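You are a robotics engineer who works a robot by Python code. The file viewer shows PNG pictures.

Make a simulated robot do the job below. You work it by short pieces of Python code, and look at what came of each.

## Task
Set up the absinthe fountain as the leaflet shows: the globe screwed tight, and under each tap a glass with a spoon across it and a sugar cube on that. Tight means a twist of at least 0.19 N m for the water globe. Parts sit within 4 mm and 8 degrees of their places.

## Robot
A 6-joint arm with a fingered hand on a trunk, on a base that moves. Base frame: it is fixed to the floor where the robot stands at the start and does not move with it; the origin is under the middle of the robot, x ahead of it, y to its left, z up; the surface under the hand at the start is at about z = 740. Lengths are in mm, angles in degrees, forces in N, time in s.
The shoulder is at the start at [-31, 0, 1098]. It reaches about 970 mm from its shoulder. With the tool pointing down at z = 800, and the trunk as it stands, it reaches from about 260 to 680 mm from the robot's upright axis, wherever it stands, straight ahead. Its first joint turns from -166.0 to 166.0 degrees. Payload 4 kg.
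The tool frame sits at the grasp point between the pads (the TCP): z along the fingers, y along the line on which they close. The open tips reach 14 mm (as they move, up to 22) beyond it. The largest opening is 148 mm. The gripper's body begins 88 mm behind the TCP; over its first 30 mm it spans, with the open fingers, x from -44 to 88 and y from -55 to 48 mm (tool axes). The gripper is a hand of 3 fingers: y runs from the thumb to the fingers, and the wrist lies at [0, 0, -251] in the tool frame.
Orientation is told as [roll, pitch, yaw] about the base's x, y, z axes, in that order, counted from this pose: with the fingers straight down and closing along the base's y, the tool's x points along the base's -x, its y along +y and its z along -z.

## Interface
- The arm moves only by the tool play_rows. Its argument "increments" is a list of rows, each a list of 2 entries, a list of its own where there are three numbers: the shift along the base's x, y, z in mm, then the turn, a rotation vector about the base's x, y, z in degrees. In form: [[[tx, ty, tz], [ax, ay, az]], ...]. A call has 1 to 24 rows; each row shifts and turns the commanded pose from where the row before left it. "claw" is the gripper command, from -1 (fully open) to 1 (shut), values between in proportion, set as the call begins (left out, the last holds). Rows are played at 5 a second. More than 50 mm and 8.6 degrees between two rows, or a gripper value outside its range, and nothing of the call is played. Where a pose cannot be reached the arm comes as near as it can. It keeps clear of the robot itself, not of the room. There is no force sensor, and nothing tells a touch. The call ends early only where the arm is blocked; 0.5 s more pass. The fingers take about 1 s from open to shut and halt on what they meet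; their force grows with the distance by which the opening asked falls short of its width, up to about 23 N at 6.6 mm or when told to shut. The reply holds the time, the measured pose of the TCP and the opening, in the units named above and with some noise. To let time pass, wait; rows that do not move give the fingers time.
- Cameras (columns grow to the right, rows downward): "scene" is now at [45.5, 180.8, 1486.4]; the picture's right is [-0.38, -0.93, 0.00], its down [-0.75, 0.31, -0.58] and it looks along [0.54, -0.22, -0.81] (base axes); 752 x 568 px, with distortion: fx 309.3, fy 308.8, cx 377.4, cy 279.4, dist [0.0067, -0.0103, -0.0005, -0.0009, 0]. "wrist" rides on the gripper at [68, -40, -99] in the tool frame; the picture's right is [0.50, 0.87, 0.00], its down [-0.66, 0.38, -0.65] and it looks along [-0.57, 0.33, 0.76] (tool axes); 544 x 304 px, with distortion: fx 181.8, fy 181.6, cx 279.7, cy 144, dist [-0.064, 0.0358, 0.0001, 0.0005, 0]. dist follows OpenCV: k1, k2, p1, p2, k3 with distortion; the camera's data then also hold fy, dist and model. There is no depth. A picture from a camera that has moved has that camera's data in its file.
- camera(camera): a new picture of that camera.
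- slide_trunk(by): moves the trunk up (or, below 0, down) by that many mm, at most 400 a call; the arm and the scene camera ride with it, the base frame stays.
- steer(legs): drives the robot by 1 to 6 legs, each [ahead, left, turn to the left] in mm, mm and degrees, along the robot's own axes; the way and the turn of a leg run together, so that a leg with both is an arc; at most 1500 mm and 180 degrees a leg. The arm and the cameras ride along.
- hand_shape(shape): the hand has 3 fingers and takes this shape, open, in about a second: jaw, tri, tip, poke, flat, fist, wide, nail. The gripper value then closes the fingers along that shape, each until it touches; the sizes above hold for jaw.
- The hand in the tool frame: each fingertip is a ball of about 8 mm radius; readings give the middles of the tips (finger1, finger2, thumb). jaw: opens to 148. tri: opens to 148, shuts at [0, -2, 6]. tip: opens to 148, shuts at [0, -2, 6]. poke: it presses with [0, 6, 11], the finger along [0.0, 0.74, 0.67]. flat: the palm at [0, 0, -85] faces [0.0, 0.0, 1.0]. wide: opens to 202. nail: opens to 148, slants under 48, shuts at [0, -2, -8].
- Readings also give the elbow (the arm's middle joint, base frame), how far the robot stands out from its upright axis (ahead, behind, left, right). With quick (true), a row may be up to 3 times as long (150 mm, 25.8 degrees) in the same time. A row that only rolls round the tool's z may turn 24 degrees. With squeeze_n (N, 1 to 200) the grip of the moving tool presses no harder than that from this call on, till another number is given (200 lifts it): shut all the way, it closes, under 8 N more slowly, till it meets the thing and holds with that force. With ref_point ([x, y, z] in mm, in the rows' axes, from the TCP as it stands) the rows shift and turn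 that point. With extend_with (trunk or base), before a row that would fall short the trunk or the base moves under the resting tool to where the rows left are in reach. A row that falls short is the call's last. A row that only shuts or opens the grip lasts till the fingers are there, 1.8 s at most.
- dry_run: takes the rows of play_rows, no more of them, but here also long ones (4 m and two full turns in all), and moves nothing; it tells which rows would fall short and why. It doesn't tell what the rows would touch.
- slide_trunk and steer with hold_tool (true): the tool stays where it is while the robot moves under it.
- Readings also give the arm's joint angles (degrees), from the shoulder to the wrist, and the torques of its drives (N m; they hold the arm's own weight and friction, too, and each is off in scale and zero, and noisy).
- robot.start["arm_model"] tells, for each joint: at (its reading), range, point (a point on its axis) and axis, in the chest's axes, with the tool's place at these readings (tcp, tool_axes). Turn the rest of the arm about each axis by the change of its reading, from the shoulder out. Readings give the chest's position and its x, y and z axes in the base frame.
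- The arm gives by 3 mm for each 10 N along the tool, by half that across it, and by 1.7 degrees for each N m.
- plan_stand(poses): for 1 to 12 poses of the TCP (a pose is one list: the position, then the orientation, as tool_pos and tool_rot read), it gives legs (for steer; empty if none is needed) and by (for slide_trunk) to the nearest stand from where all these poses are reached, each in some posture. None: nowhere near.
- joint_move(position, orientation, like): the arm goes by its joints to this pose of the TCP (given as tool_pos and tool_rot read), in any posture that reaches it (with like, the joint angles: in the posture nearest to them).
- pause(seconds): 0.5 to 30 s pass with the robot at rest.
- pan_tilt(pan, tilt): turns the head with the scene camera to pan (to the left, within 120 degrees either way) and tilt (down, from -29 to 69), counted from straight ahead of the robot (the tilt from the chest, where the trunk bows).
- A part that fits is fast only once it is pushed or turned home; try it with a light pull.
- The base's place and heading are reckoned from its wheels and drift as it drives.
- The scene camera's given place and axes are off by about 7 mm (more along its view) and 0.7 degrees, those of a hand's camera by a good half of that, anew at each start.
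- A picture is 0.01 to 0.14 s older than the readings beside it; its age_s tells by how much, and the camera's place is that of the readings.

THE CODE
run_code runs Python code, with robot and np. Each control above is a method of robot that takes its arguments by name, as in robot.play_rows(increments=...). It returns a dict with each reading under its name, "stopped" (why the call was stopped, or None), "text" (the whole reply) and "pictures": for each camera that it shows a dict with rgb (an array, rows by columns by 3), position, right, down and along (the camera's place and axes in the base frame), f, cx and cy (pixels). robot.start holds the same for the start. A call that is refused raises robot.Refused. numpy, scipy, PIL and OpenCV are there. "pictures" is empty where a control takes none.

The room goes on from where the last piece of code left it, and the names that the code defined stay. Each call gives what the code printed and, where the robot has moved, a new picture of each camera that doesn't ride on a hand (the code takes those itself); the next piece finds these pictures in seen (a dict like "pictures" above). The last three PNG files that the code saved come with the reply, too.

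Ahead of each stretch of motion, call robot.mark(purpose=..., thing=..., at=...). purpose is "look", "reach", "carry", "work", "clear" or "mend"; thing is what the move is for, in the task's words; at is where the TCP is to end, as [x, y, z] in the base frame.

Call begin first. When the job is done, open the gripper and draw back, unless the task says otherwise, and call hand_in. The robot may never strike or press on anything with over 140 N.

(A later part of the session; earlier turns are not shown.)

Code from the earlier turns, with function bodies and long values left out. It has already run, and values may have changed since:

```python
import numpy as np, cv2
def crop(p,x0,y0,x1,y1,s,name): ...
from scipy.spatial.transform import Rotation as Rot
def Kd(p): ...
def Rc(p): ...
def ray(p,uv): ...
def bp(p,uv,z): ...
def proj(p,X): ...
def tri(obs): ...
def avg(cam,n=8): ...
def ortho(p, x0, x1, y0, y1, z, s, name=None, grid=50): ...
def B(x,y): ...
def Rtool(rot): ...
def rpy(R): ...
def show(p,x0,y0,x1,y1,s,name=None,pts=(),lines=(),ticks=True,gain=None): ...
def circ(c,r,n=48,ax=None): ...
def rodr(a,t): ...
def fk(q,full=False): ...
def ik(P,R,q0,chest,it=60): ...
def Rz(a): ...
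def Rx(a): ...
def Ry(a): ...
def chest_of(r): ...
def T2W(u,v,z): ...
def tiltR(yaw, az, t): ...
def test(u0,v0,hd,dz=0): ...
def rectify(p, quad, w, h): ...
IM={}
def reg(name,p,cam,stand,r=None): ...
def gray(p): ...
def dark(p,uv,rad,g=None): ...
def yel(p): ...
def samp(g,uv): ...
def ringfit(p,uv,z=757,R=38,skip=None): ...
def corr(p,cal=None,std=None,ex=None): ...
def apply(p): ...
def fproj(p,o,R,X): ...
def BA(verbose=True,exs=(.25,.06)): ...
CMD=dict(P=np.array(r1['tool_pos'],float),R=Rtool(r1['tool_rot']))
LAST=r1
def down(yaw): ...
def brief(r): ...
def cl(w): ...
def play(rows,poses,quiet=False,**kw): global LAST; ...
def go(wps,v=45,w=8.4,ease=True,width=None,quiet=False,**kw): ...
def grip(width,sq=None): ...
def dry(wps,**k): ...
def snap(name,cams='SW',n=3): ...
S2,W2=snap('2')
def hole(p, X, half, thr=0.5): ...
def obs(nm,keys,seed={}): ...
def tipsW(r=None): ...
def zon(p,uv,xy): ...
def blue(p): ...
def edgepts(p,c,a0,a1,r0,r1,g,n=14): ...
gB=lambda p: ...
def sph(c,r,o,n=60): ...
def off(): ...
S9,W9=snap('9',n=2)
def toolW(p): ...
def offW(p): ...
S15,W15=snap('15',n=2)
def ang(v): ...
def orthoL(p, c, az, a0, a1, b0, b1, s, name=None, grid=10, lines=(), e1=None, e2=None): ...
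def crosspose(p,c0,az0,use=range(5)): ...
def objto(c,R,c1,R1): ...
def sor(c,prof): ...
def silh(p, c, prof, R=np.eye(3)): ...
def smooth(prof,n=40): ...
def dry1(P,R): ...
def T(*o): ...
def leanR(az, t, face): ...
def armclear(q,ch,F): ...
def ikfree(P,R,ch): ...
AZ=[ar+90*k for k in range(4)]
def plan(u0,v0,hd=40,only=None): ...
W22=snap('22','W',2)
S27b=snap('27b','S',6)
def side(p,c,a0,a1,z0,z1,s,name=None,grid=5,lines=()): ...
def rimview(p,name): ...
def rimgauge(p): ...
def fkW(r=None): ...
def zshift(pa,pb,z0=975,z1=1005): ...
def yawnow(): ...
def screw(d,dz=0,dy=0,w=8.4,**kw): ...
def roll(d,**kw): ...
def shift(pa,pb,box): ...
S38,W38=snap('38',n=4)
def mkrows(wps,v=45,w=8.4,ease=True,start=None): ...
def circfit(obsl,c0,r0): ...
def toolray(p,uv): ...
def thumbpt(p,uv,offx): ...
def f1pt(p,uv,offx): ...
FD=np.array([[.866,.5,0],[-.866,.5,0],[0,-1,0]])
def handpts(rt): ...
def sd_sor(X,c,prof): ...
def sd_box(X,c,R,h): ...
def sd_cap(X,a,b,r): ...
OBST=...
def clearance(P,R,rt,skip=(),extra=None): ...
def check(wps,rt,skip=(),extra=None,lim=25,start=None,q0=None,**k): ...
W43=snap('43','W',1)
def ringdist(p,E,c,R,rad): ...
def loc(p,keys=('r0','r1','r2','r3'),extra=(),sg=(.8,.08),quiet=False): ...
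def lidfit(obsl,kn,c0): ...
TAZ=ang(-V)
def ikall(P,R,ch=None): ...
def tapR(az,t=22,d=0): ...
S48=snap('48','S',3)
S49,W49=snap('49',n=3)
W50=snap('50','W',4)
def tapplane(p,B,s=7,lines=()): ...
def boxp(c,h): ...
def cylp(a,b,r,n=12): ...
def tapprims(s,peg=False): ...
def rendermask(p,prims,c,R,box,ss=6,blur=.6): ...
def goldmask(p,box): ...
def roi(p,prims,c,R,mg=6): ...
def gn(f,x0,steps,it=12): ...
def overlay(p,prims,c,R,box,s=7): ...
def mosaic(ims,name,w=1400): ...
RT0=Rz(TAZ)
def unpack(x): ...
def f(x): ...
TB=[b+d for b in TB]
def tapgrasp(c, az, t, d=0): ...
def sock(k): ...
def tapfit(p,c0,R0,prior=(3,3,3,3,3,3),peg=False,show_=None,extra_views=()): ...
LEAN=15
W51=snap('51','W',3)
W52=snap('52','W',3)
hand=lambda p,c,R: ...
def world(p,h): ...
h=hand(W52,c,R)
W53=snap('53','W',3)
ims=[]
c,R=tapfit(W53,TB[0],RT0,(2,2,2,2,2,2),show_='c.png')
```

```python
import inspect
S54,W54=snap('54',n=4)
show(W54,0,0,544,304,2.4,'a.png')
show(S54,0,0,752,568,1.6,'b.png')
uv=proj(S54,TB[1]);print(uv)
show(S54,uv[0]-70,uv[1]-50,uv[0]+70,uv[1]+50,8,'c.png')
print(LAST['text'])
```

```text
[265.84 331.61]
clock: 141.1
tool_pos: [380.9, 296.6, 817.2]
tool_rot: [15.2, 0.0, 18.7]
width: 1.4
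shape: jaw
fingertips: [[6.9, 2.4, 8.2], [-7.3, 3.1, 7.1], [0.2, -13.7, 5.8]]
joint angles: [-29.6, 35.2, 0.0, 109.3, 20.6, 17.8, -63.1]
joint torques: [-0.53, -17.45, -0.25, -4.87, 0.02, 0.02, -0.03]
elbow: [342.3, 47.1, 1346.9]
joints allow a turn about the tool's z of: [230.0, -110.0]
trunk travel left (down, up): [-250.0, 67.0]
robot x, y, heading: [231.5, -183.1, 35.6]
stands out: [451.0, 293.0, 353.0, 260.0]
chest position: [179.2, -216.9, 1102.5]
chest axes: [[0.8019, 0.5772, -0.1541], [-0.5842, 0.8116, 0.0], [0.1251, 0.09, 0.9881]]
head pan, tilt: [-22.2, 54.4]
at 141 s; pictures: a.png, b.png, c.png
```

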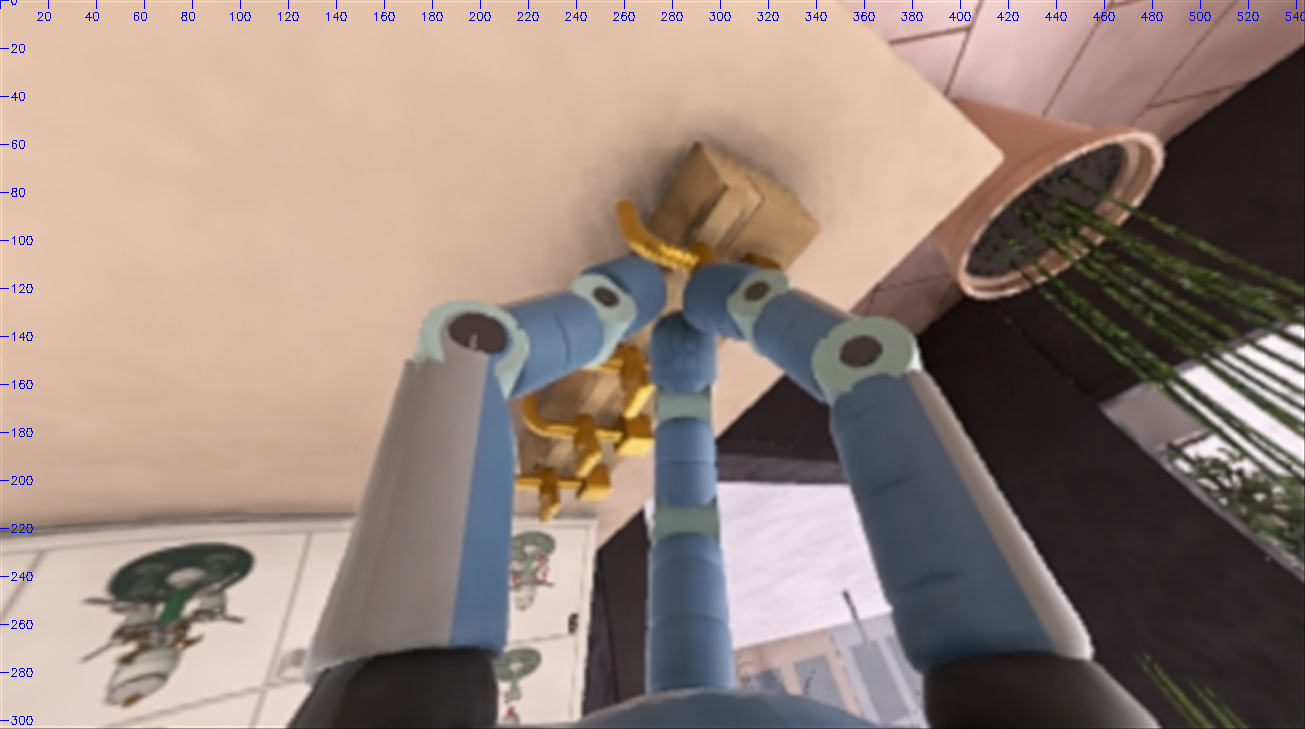

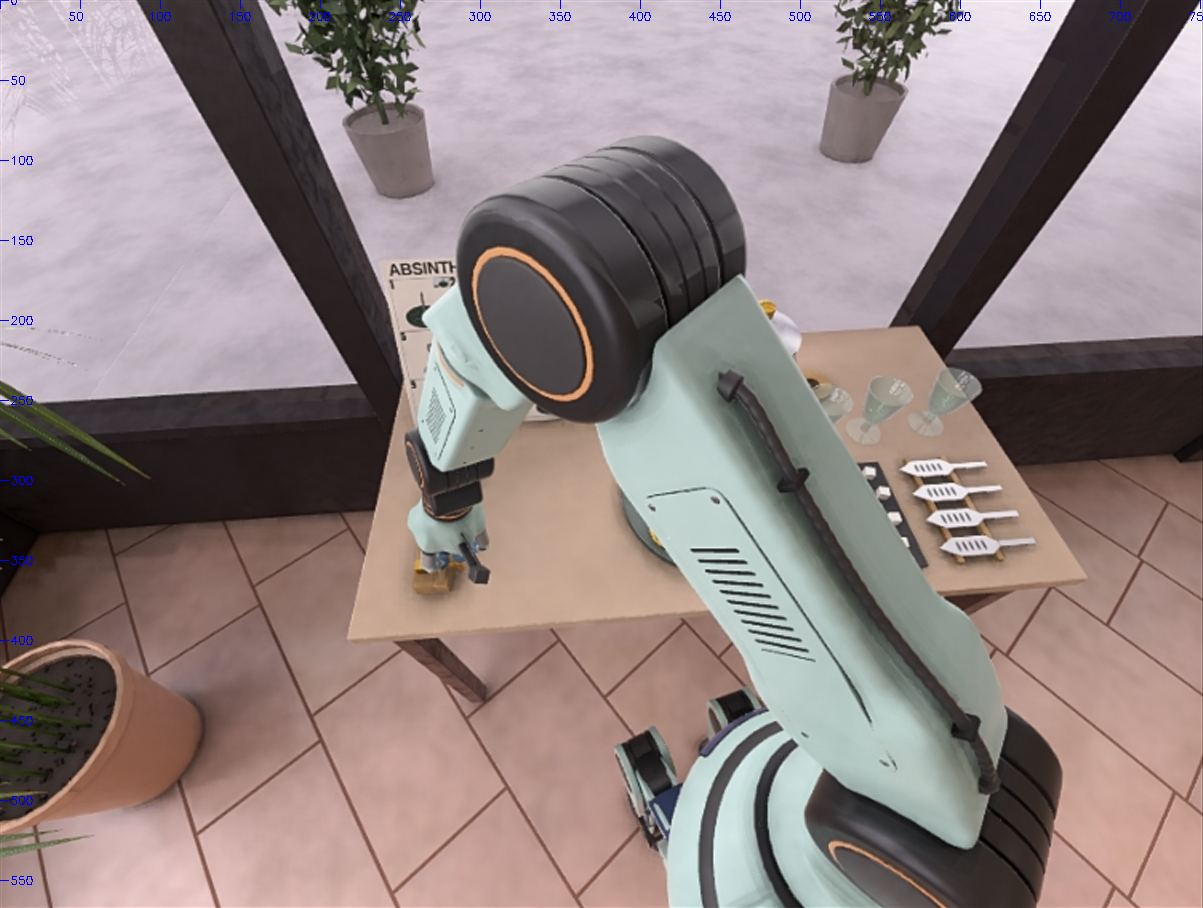

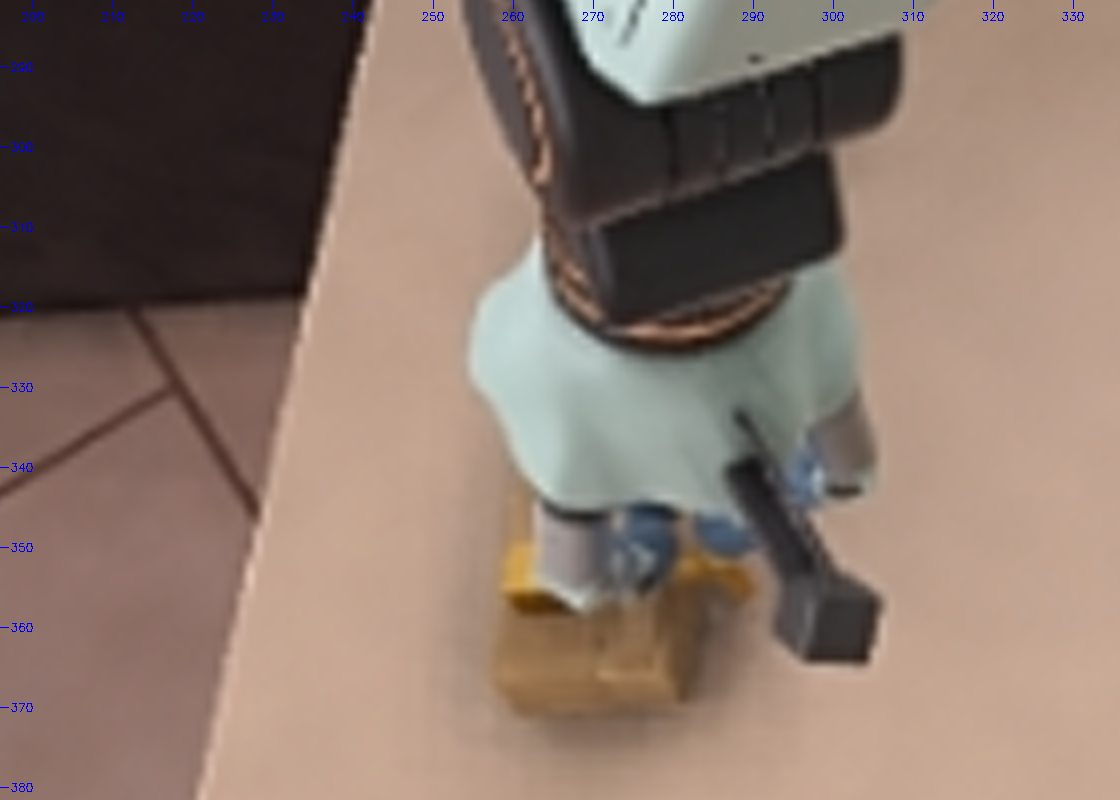

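```python
print([k for k in IM.keys()][-20:])
ims=[]
for k in ['W48','W49','W50','W51','W52','W53']:
    if k in IM:
        p=IM[k];ims.append(show(p,190,50,380,220,3.6,None))
        print(k,np.round(toolW(p)[0],1),p['tips'].tolist())
mosaic(ims[:4],'a.png');mosaic(ims[4:],'b.png')
print(FD)
```

```text
['W42', 'W43', 'W44', 'S45', 'W45', 'S46', 'W46', 'S46b', 'W46b', 'S47', 'W47', 'S48', 'S49', 'W49', 'W50', 'W51', 'W52', 'W53', 'S54', 'W54']
W49 [409.9 230.4 917.5] [[25.0, 13.5, 5.3], [-25.6, 14.5, 4.9], [-0.1, -27.3, 5.8]]
W50 [387.8 274.2 838.7] [[25.0, 13.5, 5.3], [-25.6, 14.5, 4.9], [-0.1, -27.3, 5.8]]
W51 [380.  296.  785.4] [[27.9, 16.3, 7.0], [-25.2, 18.2, 5.5], [0.2, -31.6, 6.4]]
W52 [380.7 295.8 785.5] [[11.6, 7.3, 6.4], [-9.5, 5.0, 6.3], [0.3, -22.8, 5.6]]
W53 [380.8 295.3 816.3] [[6.9, 2.4, 8.2], [-7.3, 3.1, 7.1], [0.2, -13.7, 5.8]]
[[ 0.87  0.5   0.  ]
 [-0.87  0.5   0.  ]
 [ 0.   -1.    0.  ]]
at 141 s; pictures: a.png, b.png
```

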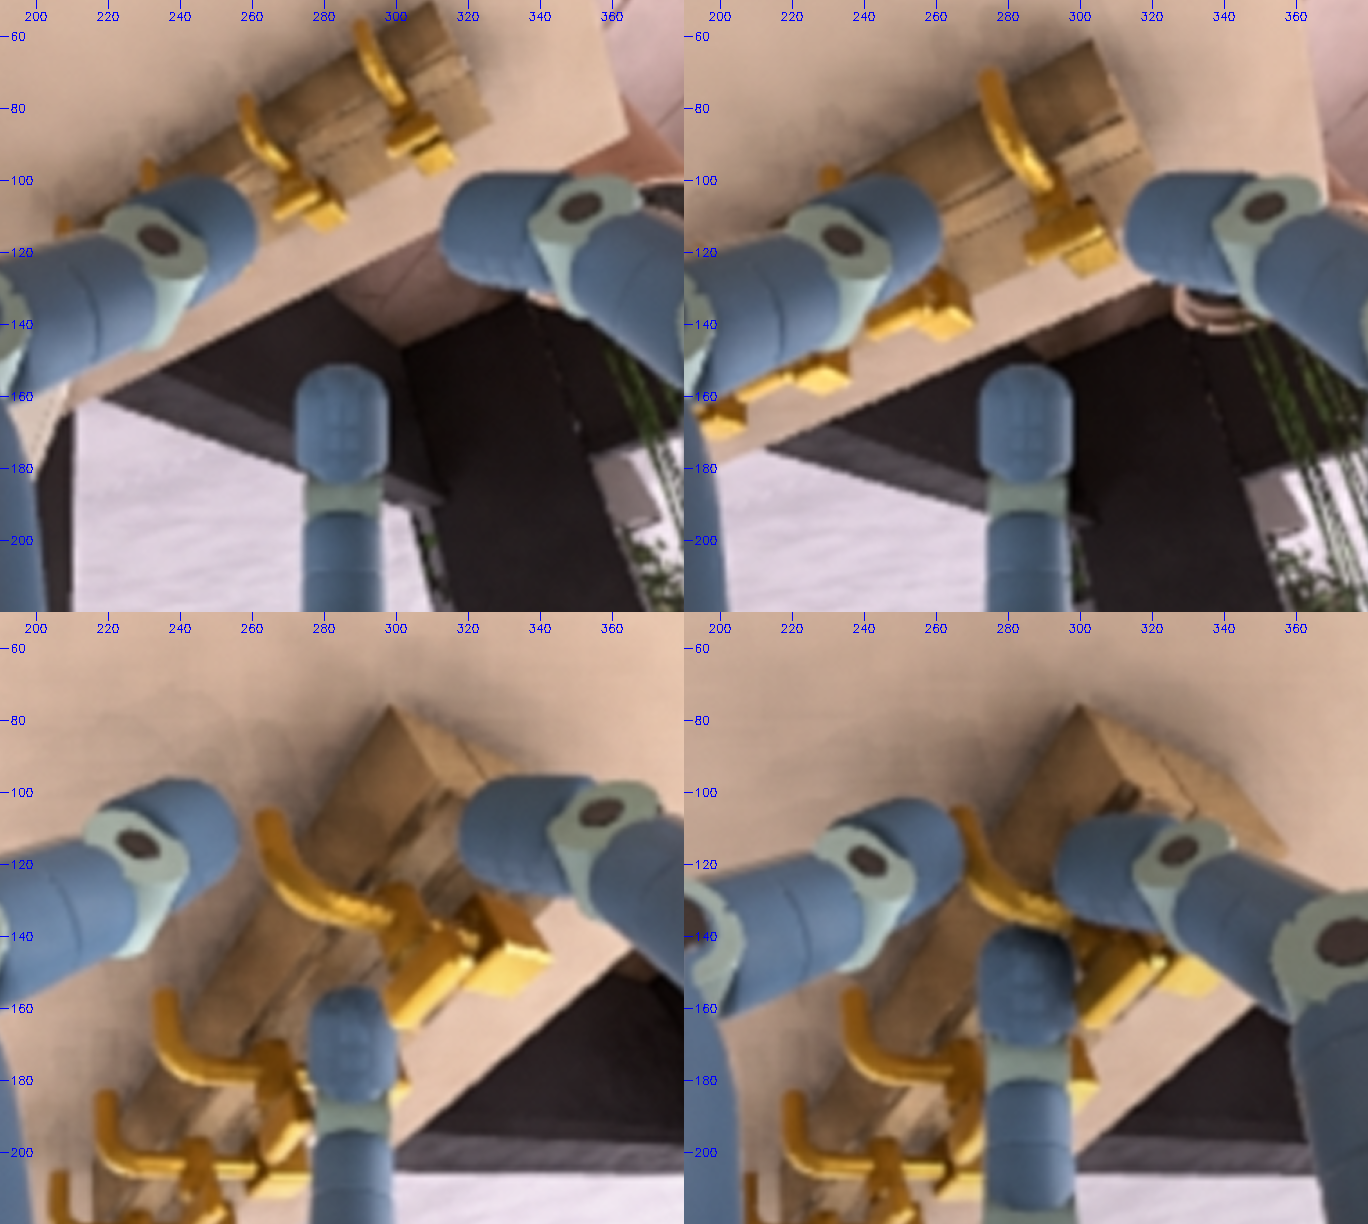

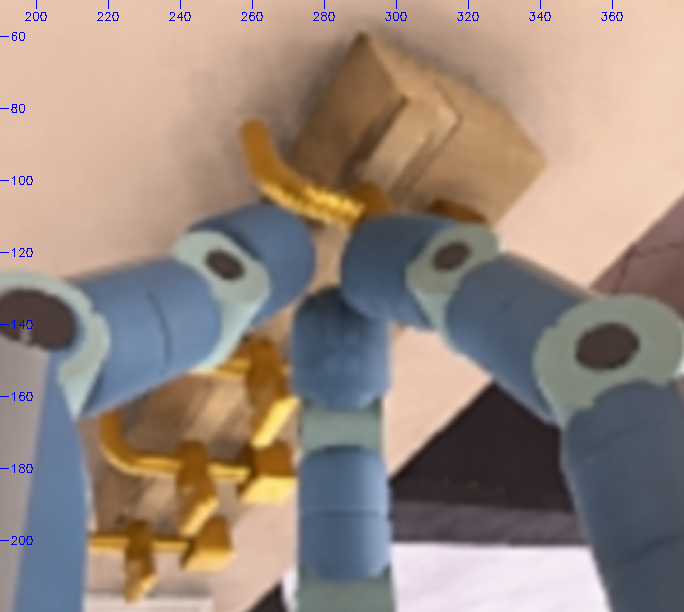

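```python
def handpts(rt):
    rt=np.broadcast_to(rt,3);pts=[];rad=[];lab=[]
    for i in range(3):
        r=rt[i];k=(np.interp(r,[8,20,35,63,82],[43,50,58,66,65]),np.interp(r,[8,20,35,63,82],[-42,-45,-48,-52,-52]));d=(np.interp(r,[8,20,33,63,82],[27,36.5,45.5,67,77]),np.interp(r,[8,20,35,63,82],[-13,-15.5,-18.5,-21,-22]))
        ch=[(35,-98,12),(*k,12),(*d,10),(r,5.5,8.2)]
        for a,b,nm in zip(ch[:-1],ch[1:],('prox','mid','dist')):
            for t in np.linspace(0,1,7):
                x=np.array(a)*(1-t)+np.array(b)*t;pts.append(FD[i]*x[0]+[0,0,x[1]]);rad.append(x[2]);lab.append('f%d%s'%(i+1,'tip' if nm=='dist' and t>.6 else nm))
    for z,R_,r_ in [(-89,44,4),(-89,30,4),(-89,15,4),(-89,0,4),(-100,38,10),(-115,38,10),(-130,36,10),(-150,20,15),(-180,22,15),(-210,25,18),(-250,25,25)]:
        for a in np.radians(np.arange(0,360,15 if R_ else 360)): pts.append([R_*np.cos(a),R_*np.sin(a),z]);rad.append(r_);lab.append('palm' if z>-140 else 'wrist')
    for t in np.linspace(0,1,5): pts.append(np.array([72,-42,-104])*t+np.array([35,-20,-115])*(1-t));rad.append(19 if t==1 else 9);lab.append('cam')
    return np.array(pts),np.array(rad),np.array(lab)
def _bx(L,c,h):
    q=np.abs(L-c)-h;return np.linalg.norm(np.maximum(q,0),axis=1)+np.minimum(q.max(1),0)
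def _cp(L,a,b,r):
    a=np.array(a,float);b=np.array(b,float);t=np.clip((L-a)@(b-a)/((b-a)@(b-a)),0,1);return np.linalg.norm(L-a-t[:,None]*(b-a),axis=1)-r
def sd_tap(c,R):
    c=np.array(c,float)
    def f(X):
        L=(X-c)@R
        return np.min([_bx(L,[0,0,-8.3],[8,8,9]),_cp(L,[0,0,-9.6],[48,0,-9.6],4),_cp(L,[48,0,-9.6],[54.5,0,-16],4),_cp(L,[54.5,0,-16],[54.5,0,-27],4),_cp(L,[27.4,0,-11],[27.4,0,-2],6),_bx(L,[27.4,0,7],[2.7,11,4.6])],axis=0)
    return f
for i in range(4): OBST['tap%d'%i]=sd_tap(TB[i],RT0)
def tapgrasp2(c,az,t=23.5,px=19.5,pz=-5.8):
    R=tiltR(az+90,az,t);pair=np.array(c)+Rz(az)@[px,0,pz]
    return pair-R@[0,7,5.5],R
Pg,Rg=tapgrasp2(TB[0],TAZ)
print((Pg-TB[0])@RT0)
for dz in (0,3,5,10):
  for r in (47,44):
    c=clearance(Pg+[0,0,dz],Rg,r);print(dz,r,{k:(round(float(v[0]),1),str(v[1])) for k,v in c.items() if v[0]<20})
for r in (20,16,15,14):
    c=clearance(Pg,Rg,[r,r,47]);print(r,{k:(round(float(v[0]),1),str(v[1])) for k,v in c.items() if v[0]<20})
pre=Pg+RT0@[4,0,11]
check([(pre,Rg),(Pg+[0,0,4],Rg)],47)
# seat clearances
for t in (18,20,22,24):
    P,R=tapgrasp2(sock(2)+[0,0,17.3],AZ[2],t)
    for dz in (0,8,17,22):
        c=clearance(P+[0,0,dz],R,[14,14,45]);print(t,dz,{k:(round(float(v[0]),1),str(v[1])) for k,v in c.items() if v[0]<25})
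p=W54
hp,hr,hl=handpts(np.hypot(p['tips'][:,0],p['tips'][:,1]));tp_,R_=toolW(p)
show(p,150,50,420,280,4.5,'a.png',lines=[sph(tp_+R_@X,r_,p['position'],20) for X,r_,l in zip(hp,hr,hl) if l[0]=='f' and 'prox' not in l][::2]);
```

```text
[28.11  0.   -3.55]
0 47 {'table': (13.9, 'f3tip'), 'tap0': (2.3, 'f3tip'), 'tap1': (-1.6, 'f2tip')}
0 44 {'table': (15.1, 'f3tip'), 'tap0': (-0.4, 'f3tip'), 'tap1': (0.2, 'f2tip')}
3 47 {'table': (16.9, 'f3tip'), 'tap0': (2.3, 'f3tip'), 'tap1': (-0.8, 'f2tip')}
3 44 {'table': (18.1, 'f3tip'), 'tap0': (-0.4, 'f3tip'), 'tap1': (1.4, 'f2tip')}
5 47 {'table': (18.9, 'f3tip'), 'tap0': (2.3, 'f3tip'), 'tap1': (0.2, 'f2tip')}
5 44 {'tap0': (-0.4, 'f3tip'), 'tap1': (2.1, 'f2tip')}
10 47 {'tap0': (2.3, 'f3tip'), 'tap1': (3.9, 'f2tip')}
10 44 {'tap0': (-0.4, 'f3tip'), 'tap1': (5.1, 'f2tip')}
20 {'table': (13.9, 'f3tip'), 'tap0': (2.3, 'f3tip'), 'tap1': (6.0, 'f2mid')}
16 {'table': (13.9, 'f3tip'), 'tap0': (0.6, 'f2tip'), 'tap1': (7.2, 'f2mid')}
15 {'table': (13.9, 'f3tip'), 'tap0': (-0.0, 'f1tip'), 'tap1': (7.4, 'f2mid')}
14 {'table': (13.9, 'f3tip'), 'tap0': (-0.6, 'f1tip'), 'tap1': (7.7, 'f2mid')}
rows 2 ikerr 0.0 armclear 221 qmin [ -29.   36.  110.   31.   14. -111.] qmax [-28.  39. 112.  67.  16. -74.] maxstep 16.7
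   {'table': (17.9, 'f3tip', [375.0, 313.0, 790.0]), 'tap0': (2.3, 'f3tip', [375.0, 313.0, 790.0]), 'tap1': (-0.4, 'f2tip', [375.0, 313.0, 790.0])}
18 0 {'globe': (0.3, 'palm'), 'cross': (6.1, 'f2tip'), 'lid': (18.5, 'palm')}
18 8 {'globe': (1.9, 'palm'), 'cross': (13.1, 'f2tip'), 'lid': (14.7, 'palm')}
18 17 {'globe': (3.7, 'palm'), 'cross': (21.6, 'f2tip'), 'lid': (13.1, 'palm')}
18 22 {'globe': (4.8, 'palm'), 'lid': (10.5, 'palm')}
20 0 {'globe': (3.8, 'palm'), 'cross': (6.1, 'f1tip'), 'lid': (22.3, 'palm')}
20 8 {'globe': (5.4, 'palm'), 'cross': (13.1, 'f1tip'), 'lid': (18.9, 'palm')}
20 17 {'globe': (7.2, 'palm'), 'cross': (21.6, 'f1tip'), 'lid': (16.4, 'palm')}
20 22 {'globe': (8.3, 'palm'), 'lid': (14.1, 'palm')}
22 0 {'globe': (7.3, 'palm'), 'cross': (6.1, 'f1tip')}
22 8 {'globe': (8.9, 'palm'), 'cross': (13.1, 'f1tip'), 'lid': (23.1, 'palm')}
22 17 {'globe': (10.7, 'palm'), 'cross': (21.6, 'f1tip'), 'lid': (19.9, 'palm')}
22 22 {'globe': (11.7, 'palm'), 'lid': (17.8, 'palm')}
24 0 {'globe': (10.7, 'palm'), 'cross': (6.1, 'f2tip')}
24 8 {'globe': (12.3, 'palm'), 'cross': (13.1, 'f2tip')}
24 17 {'globe': (14.1, 'palm'), 'cross': (21.6, 'f2tip'), 'lid': (23.4, 'palm')}
24 22 {'globe': (14.7, 'f1mid'), 'lid': (21.5, 'palm')}
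at 141 s; pictures: a.png
```

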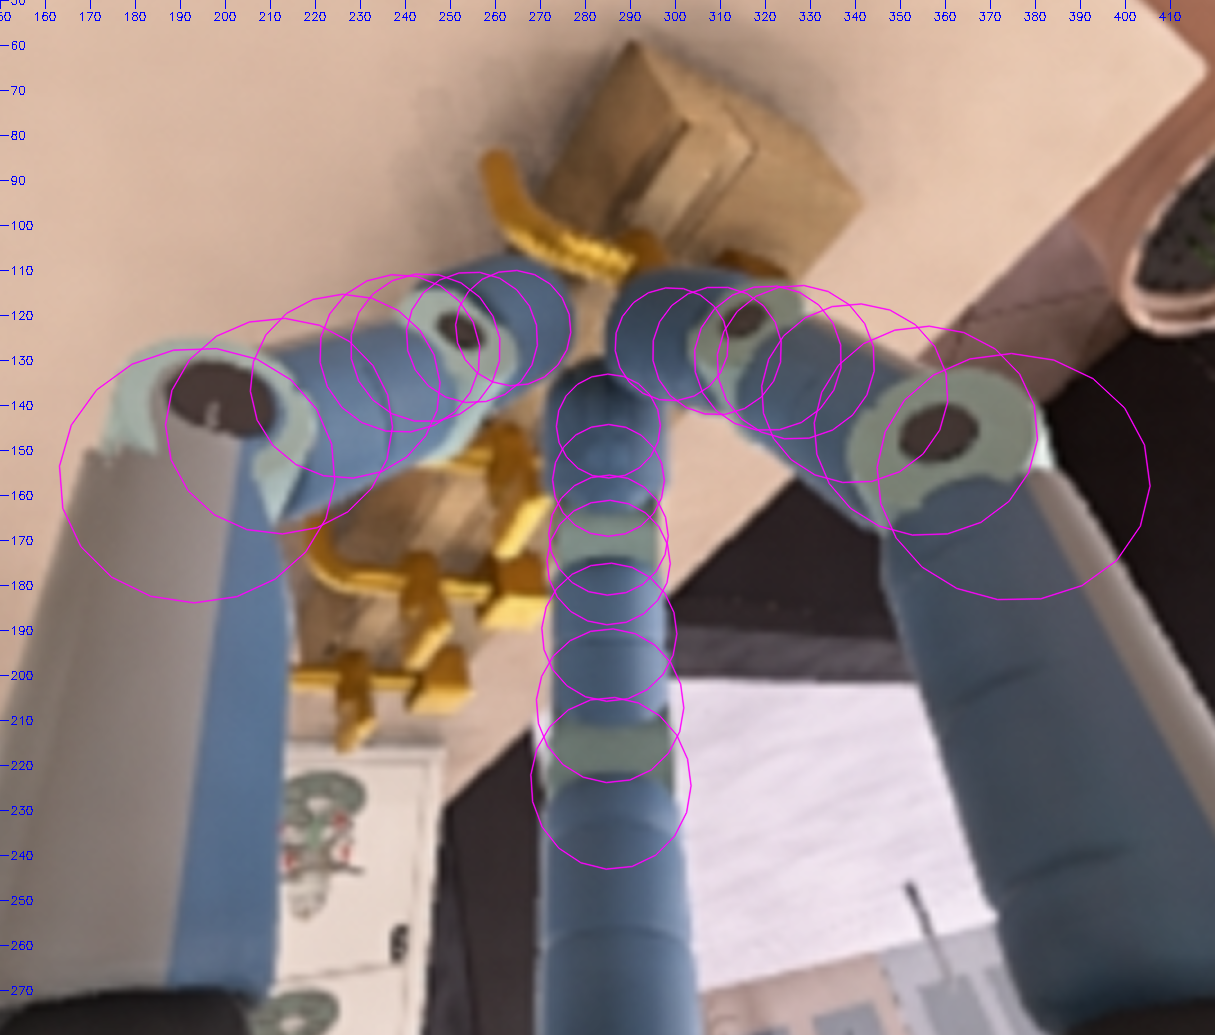

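```python
robot.mark(purpose='mend',thing='tap 1 (grip it anew after it slipped)',at=[float(x) for x in np.round(Pg)])
pre=Pg+RT0@[3,0,13]
P0=CMD['P'].copy();R0_=CMD['R'].copy()
go([(P0+RT0@[-2,0,1],leanR(R0_,0,0) if False else tiltR(TAZ+90,TAZ,17),4),(pre,Rg,7)],v=7,w=2,ease=False,width=78,squeeze_n=8)
W55=snap('55','W',4)
print(offW(W55),off())
c,R=tapfit(W55,TB[0],RT0,prior=(3,3,3,2,2,2),show_='b.png')
c1,R1=tapfit(W55,TB[1],RT0,prior=(3,3,3,2,2,2),show_='c.png')
show(W55,130,20,430,260,4,'a.png');
```

```text
t 142.5 pos [376.4, 310.3, 798.5] rot [23.3, 0.0, 18.7] err [ 0.02  0.14 -0.4 ] [-0.22 -0.09 -0.05] w 77.4  
  tips [[39.7, 24.0, 5.8], [-40.5, 23.2, 6.0], [-0.3, -47.4, 5.8]] q [-27.8, 37.9, 0.0, 111.4, 63.3, 14.0, -106.8] tau [-0.6, -18.63, -0.6, -3.71, 0.1, 0.13, -0.01]
[ 1.21 -0.78 -1.1 ] [ 0.02  0.14 -0.4 ]
tapfit d [ 2.24  0.92 -0.17 -2.43 -0.85  1.28] sd [0.22 0.2  0.26 0.52 0.28 0.24] block shift [ 2.13  0.47 -0.68] cost 197.0
tapfit d [ 3.2   1.78  0.96 -2.64 -0.65  5.32] sd [0.21 0.32 0.25 0.76 0.35 0.36] block shift [ 3.24 -1.11  0.63] cost 555.4
at 143 s; pictures: scene, b.png, c.png, a.png
```

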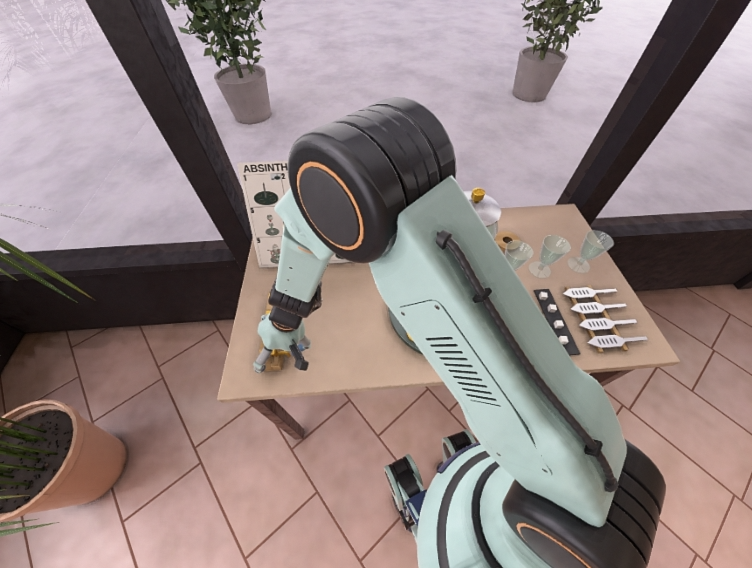

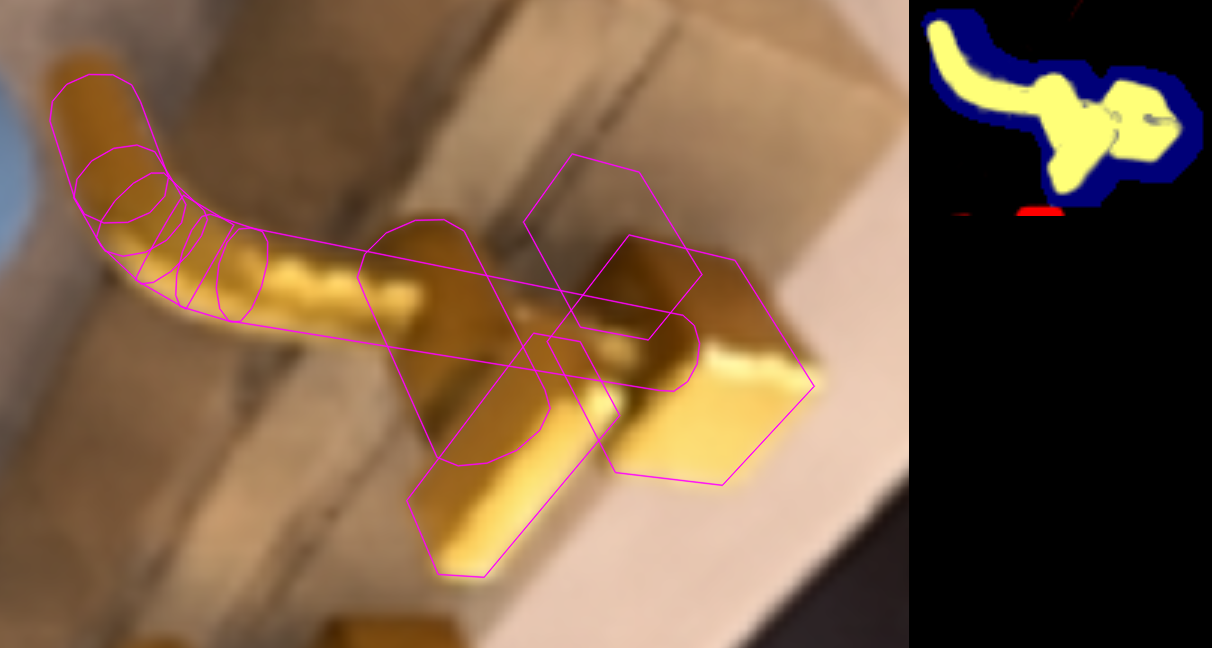

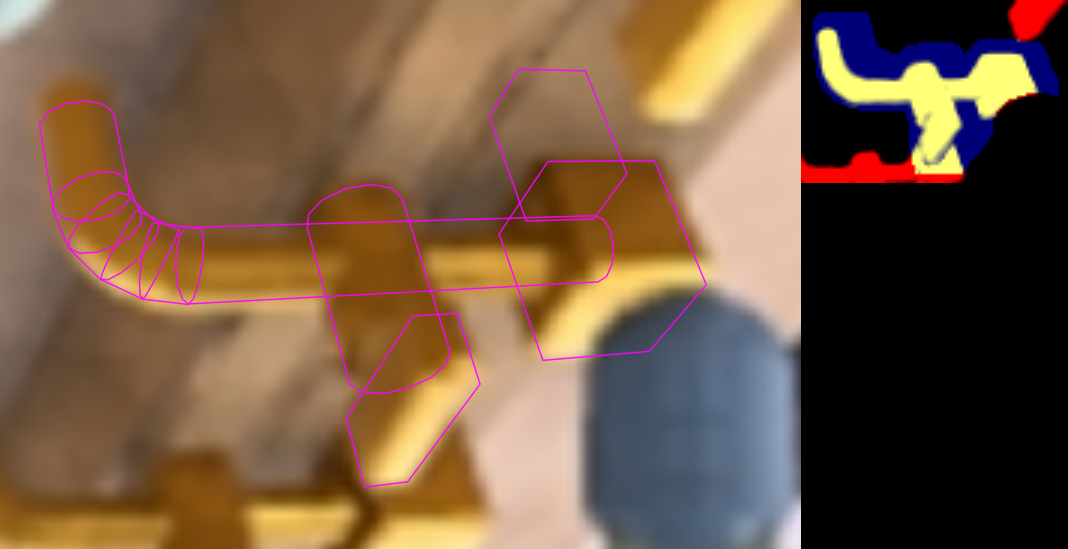

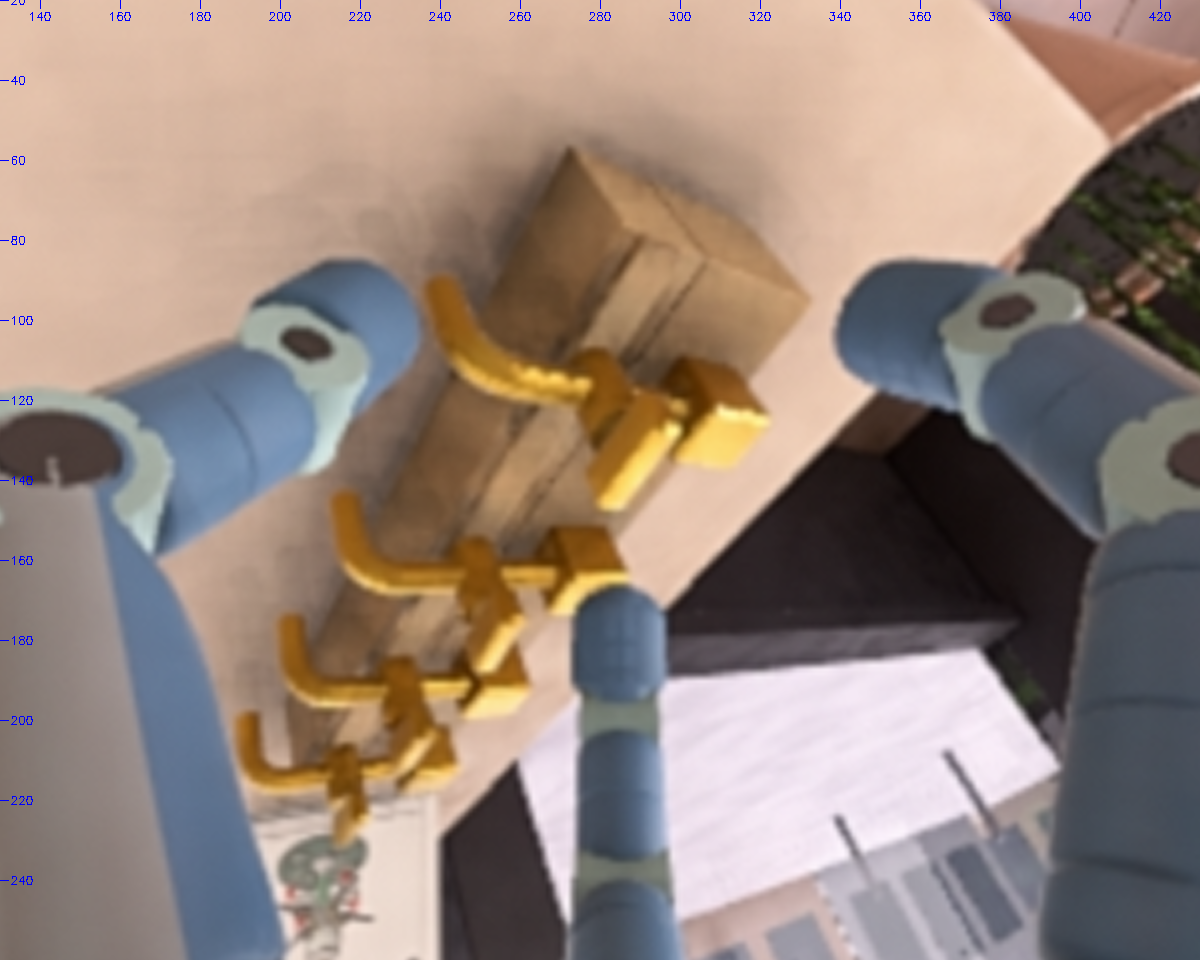

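```python
Pg0=Pg+RT0@[1.0,0,0.5]
go([(Pg0+RT0@[0.8,-0.8,4.5],Rg,5)],v=5,ease=False,quiet=True)
go([(Pg0,Rg,2.5)],v=2.5,ease=False,width=0,squeeze_n=8)
grip(0)
W56=snap('56','W',4)
print(offW(W56),off())
c,R=tapfit(W56,TB[0]+offW(W56)+RT0@[1,0,0.5],RT0,prior=(3,3,3,2,2,2),show_='b.png')
show(W56,190,60,380,220,6,'a.png');
```

```text
t 144.3 pos [375.5, 311.1, 786.9] rot [23.3, 0.1, 18.6] err [-0.28 -0.96  0.5 ] [-0.26  0.   -0.15] w 59.8  
  tips [[31.0, 18.3, 5.7], [-29.6, 16.8, 6.4], [0.6, -42.1, 6.1]] q [-27.8, 39.5, 0.0, 110.8, 66.8, 13.5, -110.4] tau [-1.04, -18.74, -0.09, -4.67, 0.19, 0.23, -0.11]
t 145.0 pos [375.5, 311.1, 787.0] rot [23.3, 0.1, 18.6] err [-0.28 -0.96  0.6 ] [-0.26  0.   -0.15] w 46.5  
  tips [[18.8, 11.1, 5.5], [-19.2, 10.9, 5.8], [0.6, -42.1, 6.1]] q [-27.8, 39.5, 0.0, 110.8, 66.9, 13.5, -110.4] tau [-1.12, -18.82, -0.19, -4.32, 0.16, 0.22, -0.11]
[ 0.27 -1.37  1.25] [-0.28 -0.96  0.6 ]
tapfit d [-1.6   1.   -1.41 -1.92 -0.59  2.02] sd [0.31 0.29 0.33 0.72 0.35 0.37] block shift [-1.67  0.03 -1.75] cost 193.5
at 145 s; pictures: scene, b.png, a.png
```

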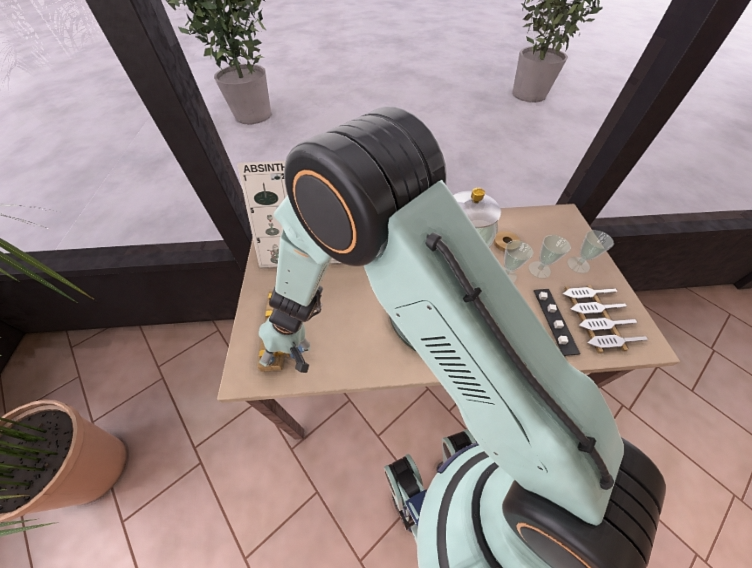

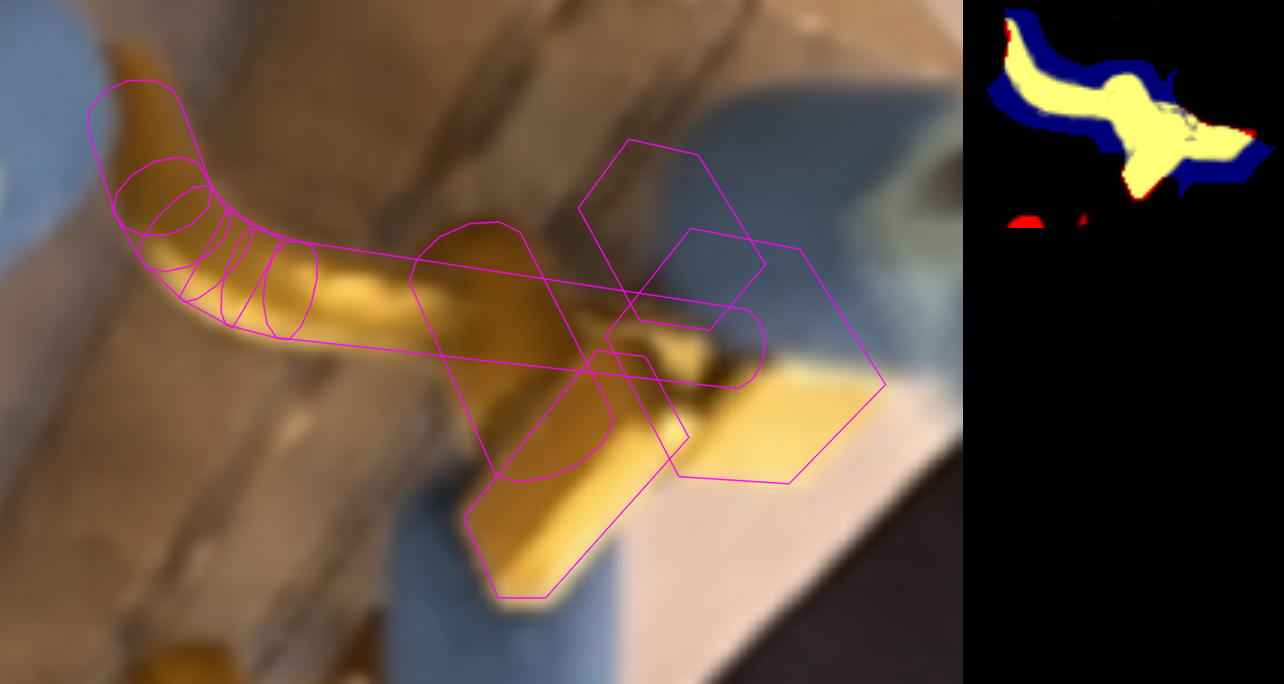

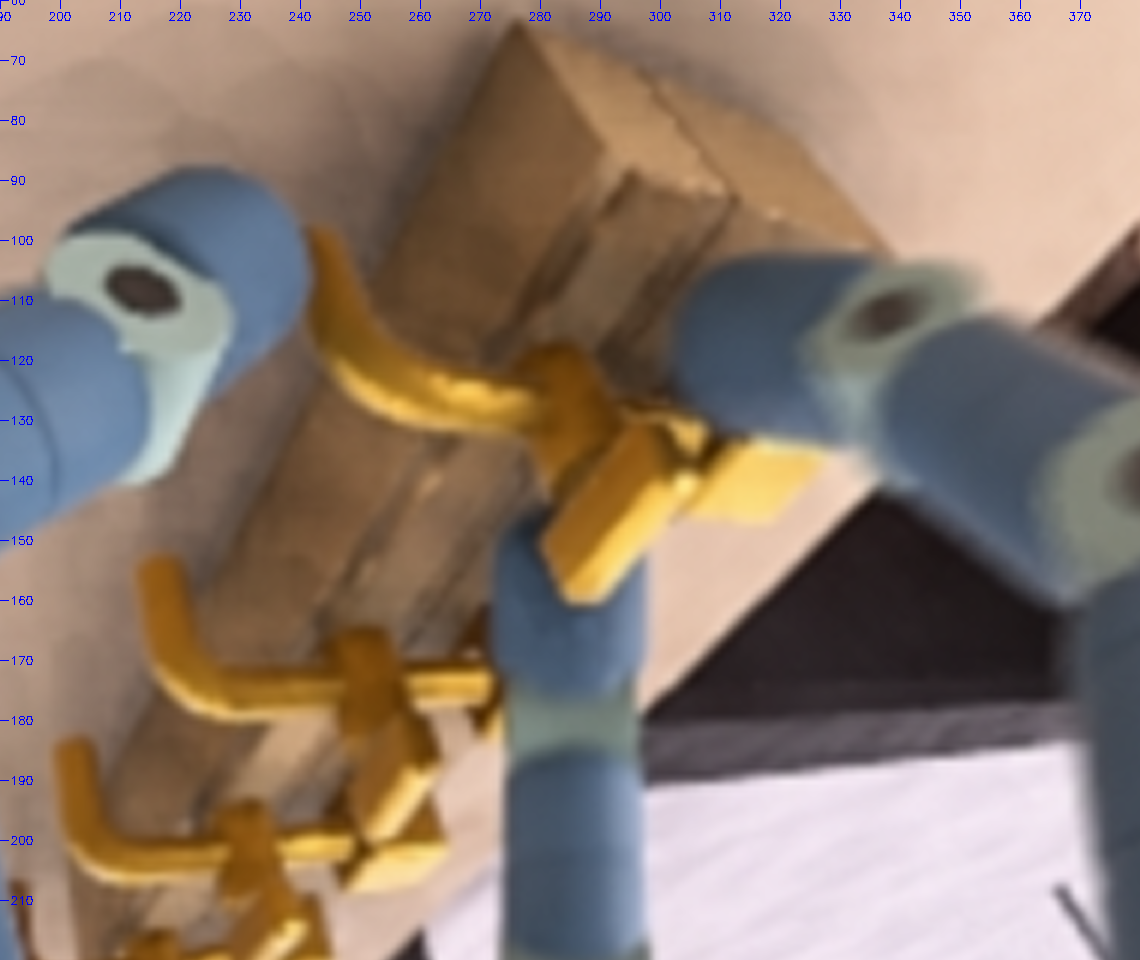

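```python
r=robot.camera(camera='wrist');print(r.get('fingertips'),r.get('width'))
grip(0)
W57=snap('57','W',4)
c,R=tapfit(W57,TB[0]+offW(W57)+RT0@[1,0,0.0],RT0,prior=(3,3,3,2,2,2),show_='b.png')
show(W57,190,60,380,220,6,'a.png');
```

```text
None None
t 146.1 pos [375.4, 310.9, 786.3] rot [23.3, 0.1, 18.6] err [-0.38 -1.16 -0.1 ] [-0.26  0.   -0.15] w 36.8  
  tips [[9.5, 5.2, 6.5], [-8.6, 5.6, 6.2], [0.6, -42.1, 6.1]] q [-27.8, 39.6, 0.0, 110.8, 67.4, 13.5, -110.9] tau [-0.53, -17.52, -0.13, -3.72, -0.01, 0.22, -0.08]
tapfit d [ 0.44  0.31 -0.02 -1.24  1.61  1.83] sd [0.34 0.32 0.37 0.84 0.5  0.49] block shift [ 0.7  -0.62  0.97] cost 104.2
at 146 s; pictures: scene, b.png, a.png
```

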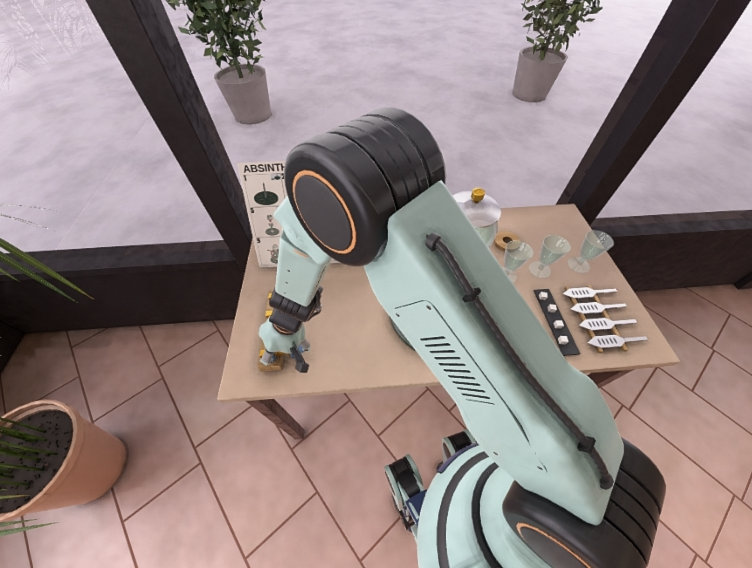

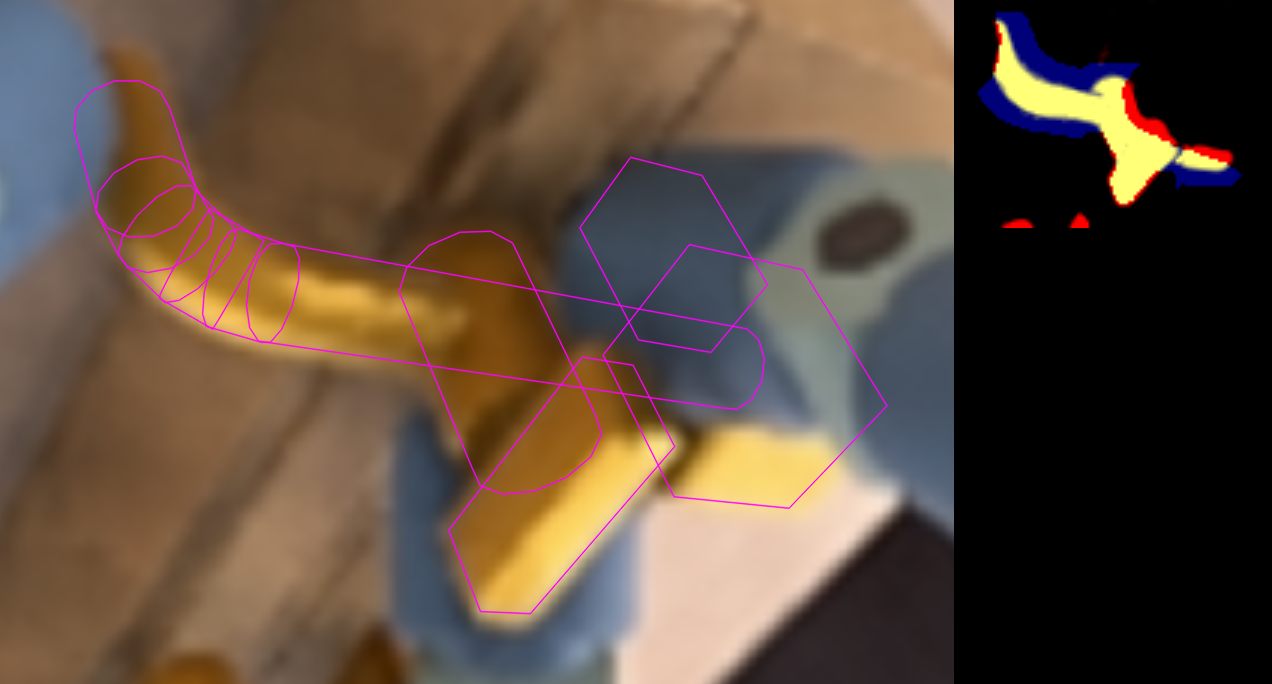

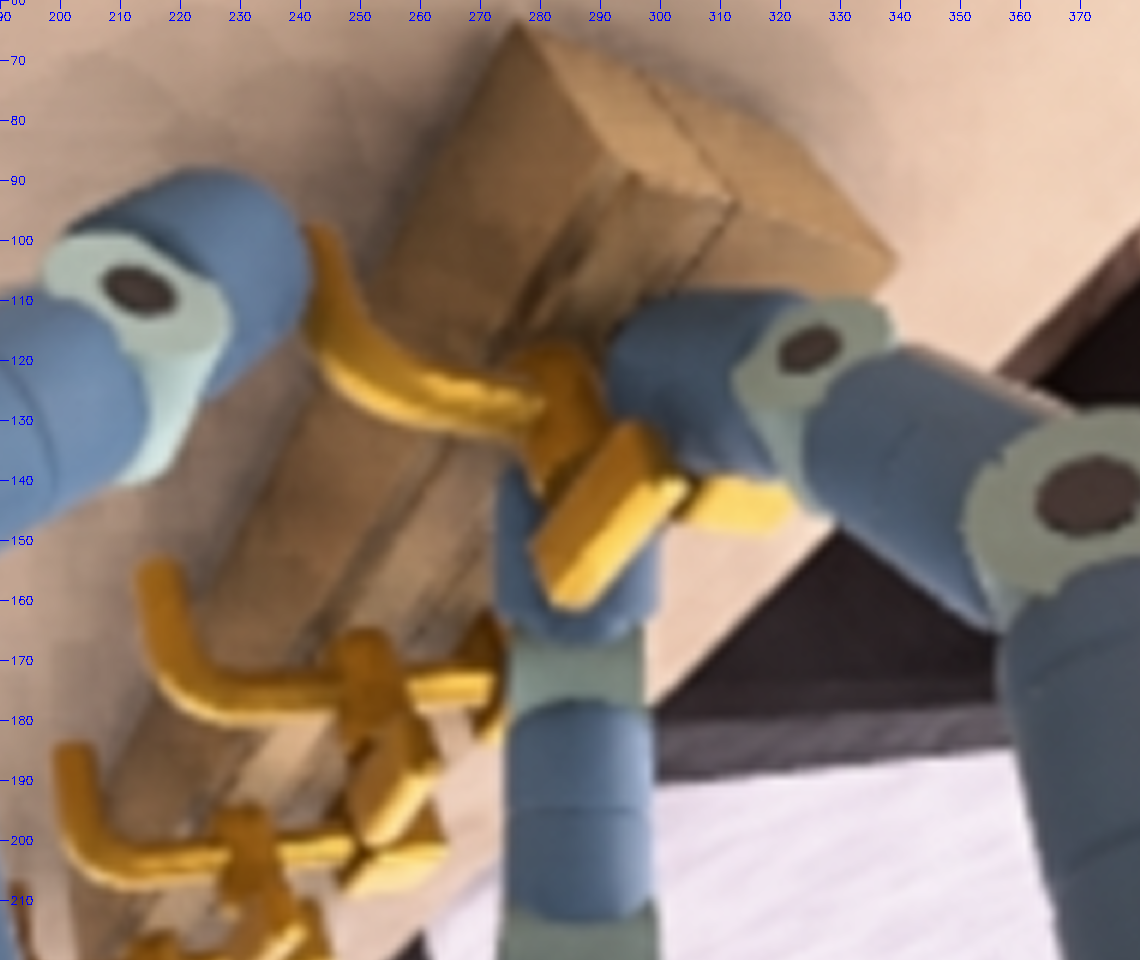

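```python
h57=hand(W57,c,R)
st=2
robot.mark(purpose='carry',thing='tap 1',at=[float(x) for x in np.round(tapgrasp2(sock(st)+[0,0,17.3],AZ[st])[0])])
go([(CMD['P']+[0,0,16],None,5),(CMD['P']+[0,0,45],None,15)],v=8,ease=False)
W58=snap('58','W',4)
c,R=tapfit(W58,*world(W58,h57),prior=(3,3,3,4,4,4),peg=False,show_='b.png')
h58=hand(W58,c,R);print('tap rel rack axes',np.degrees(Rot.from_matrix(RT0.T@R).as_rotvec()))
show(W58,190,60,380,220,6,'a.png');
```

```text
t 147.8 pos [375.6, 311.1, 832.8] rot [23.3, 0.0, 18.6] err [-0.18 -0.96  1.4 ] [-0.22 -0.09 -0.15] w 36.4  
  tips [[9.5, 5.2, 6.5], [-9.1, 5.2, 6.3], [0.6, -42.1, 6.1]] q [-28.2, 33.5, 0.0, 112.0, 51.4, 15.8, -94.0] tau [-0.87, -17.87, -0.29, -5.08, 0.06, 0.2, -0.02]
tapfit d [-0.29  0.97 -0.7   0.47  2.6   0.23] sd [0.33 0.35 0.37 0.81 0.47 0.5 ] block shift [0.11 0.76 0.87] cost 512.4
tap rel rack axes [-0.7   4.37  2.04]
at 148 s; pictures: scene, b.png, a.png
```

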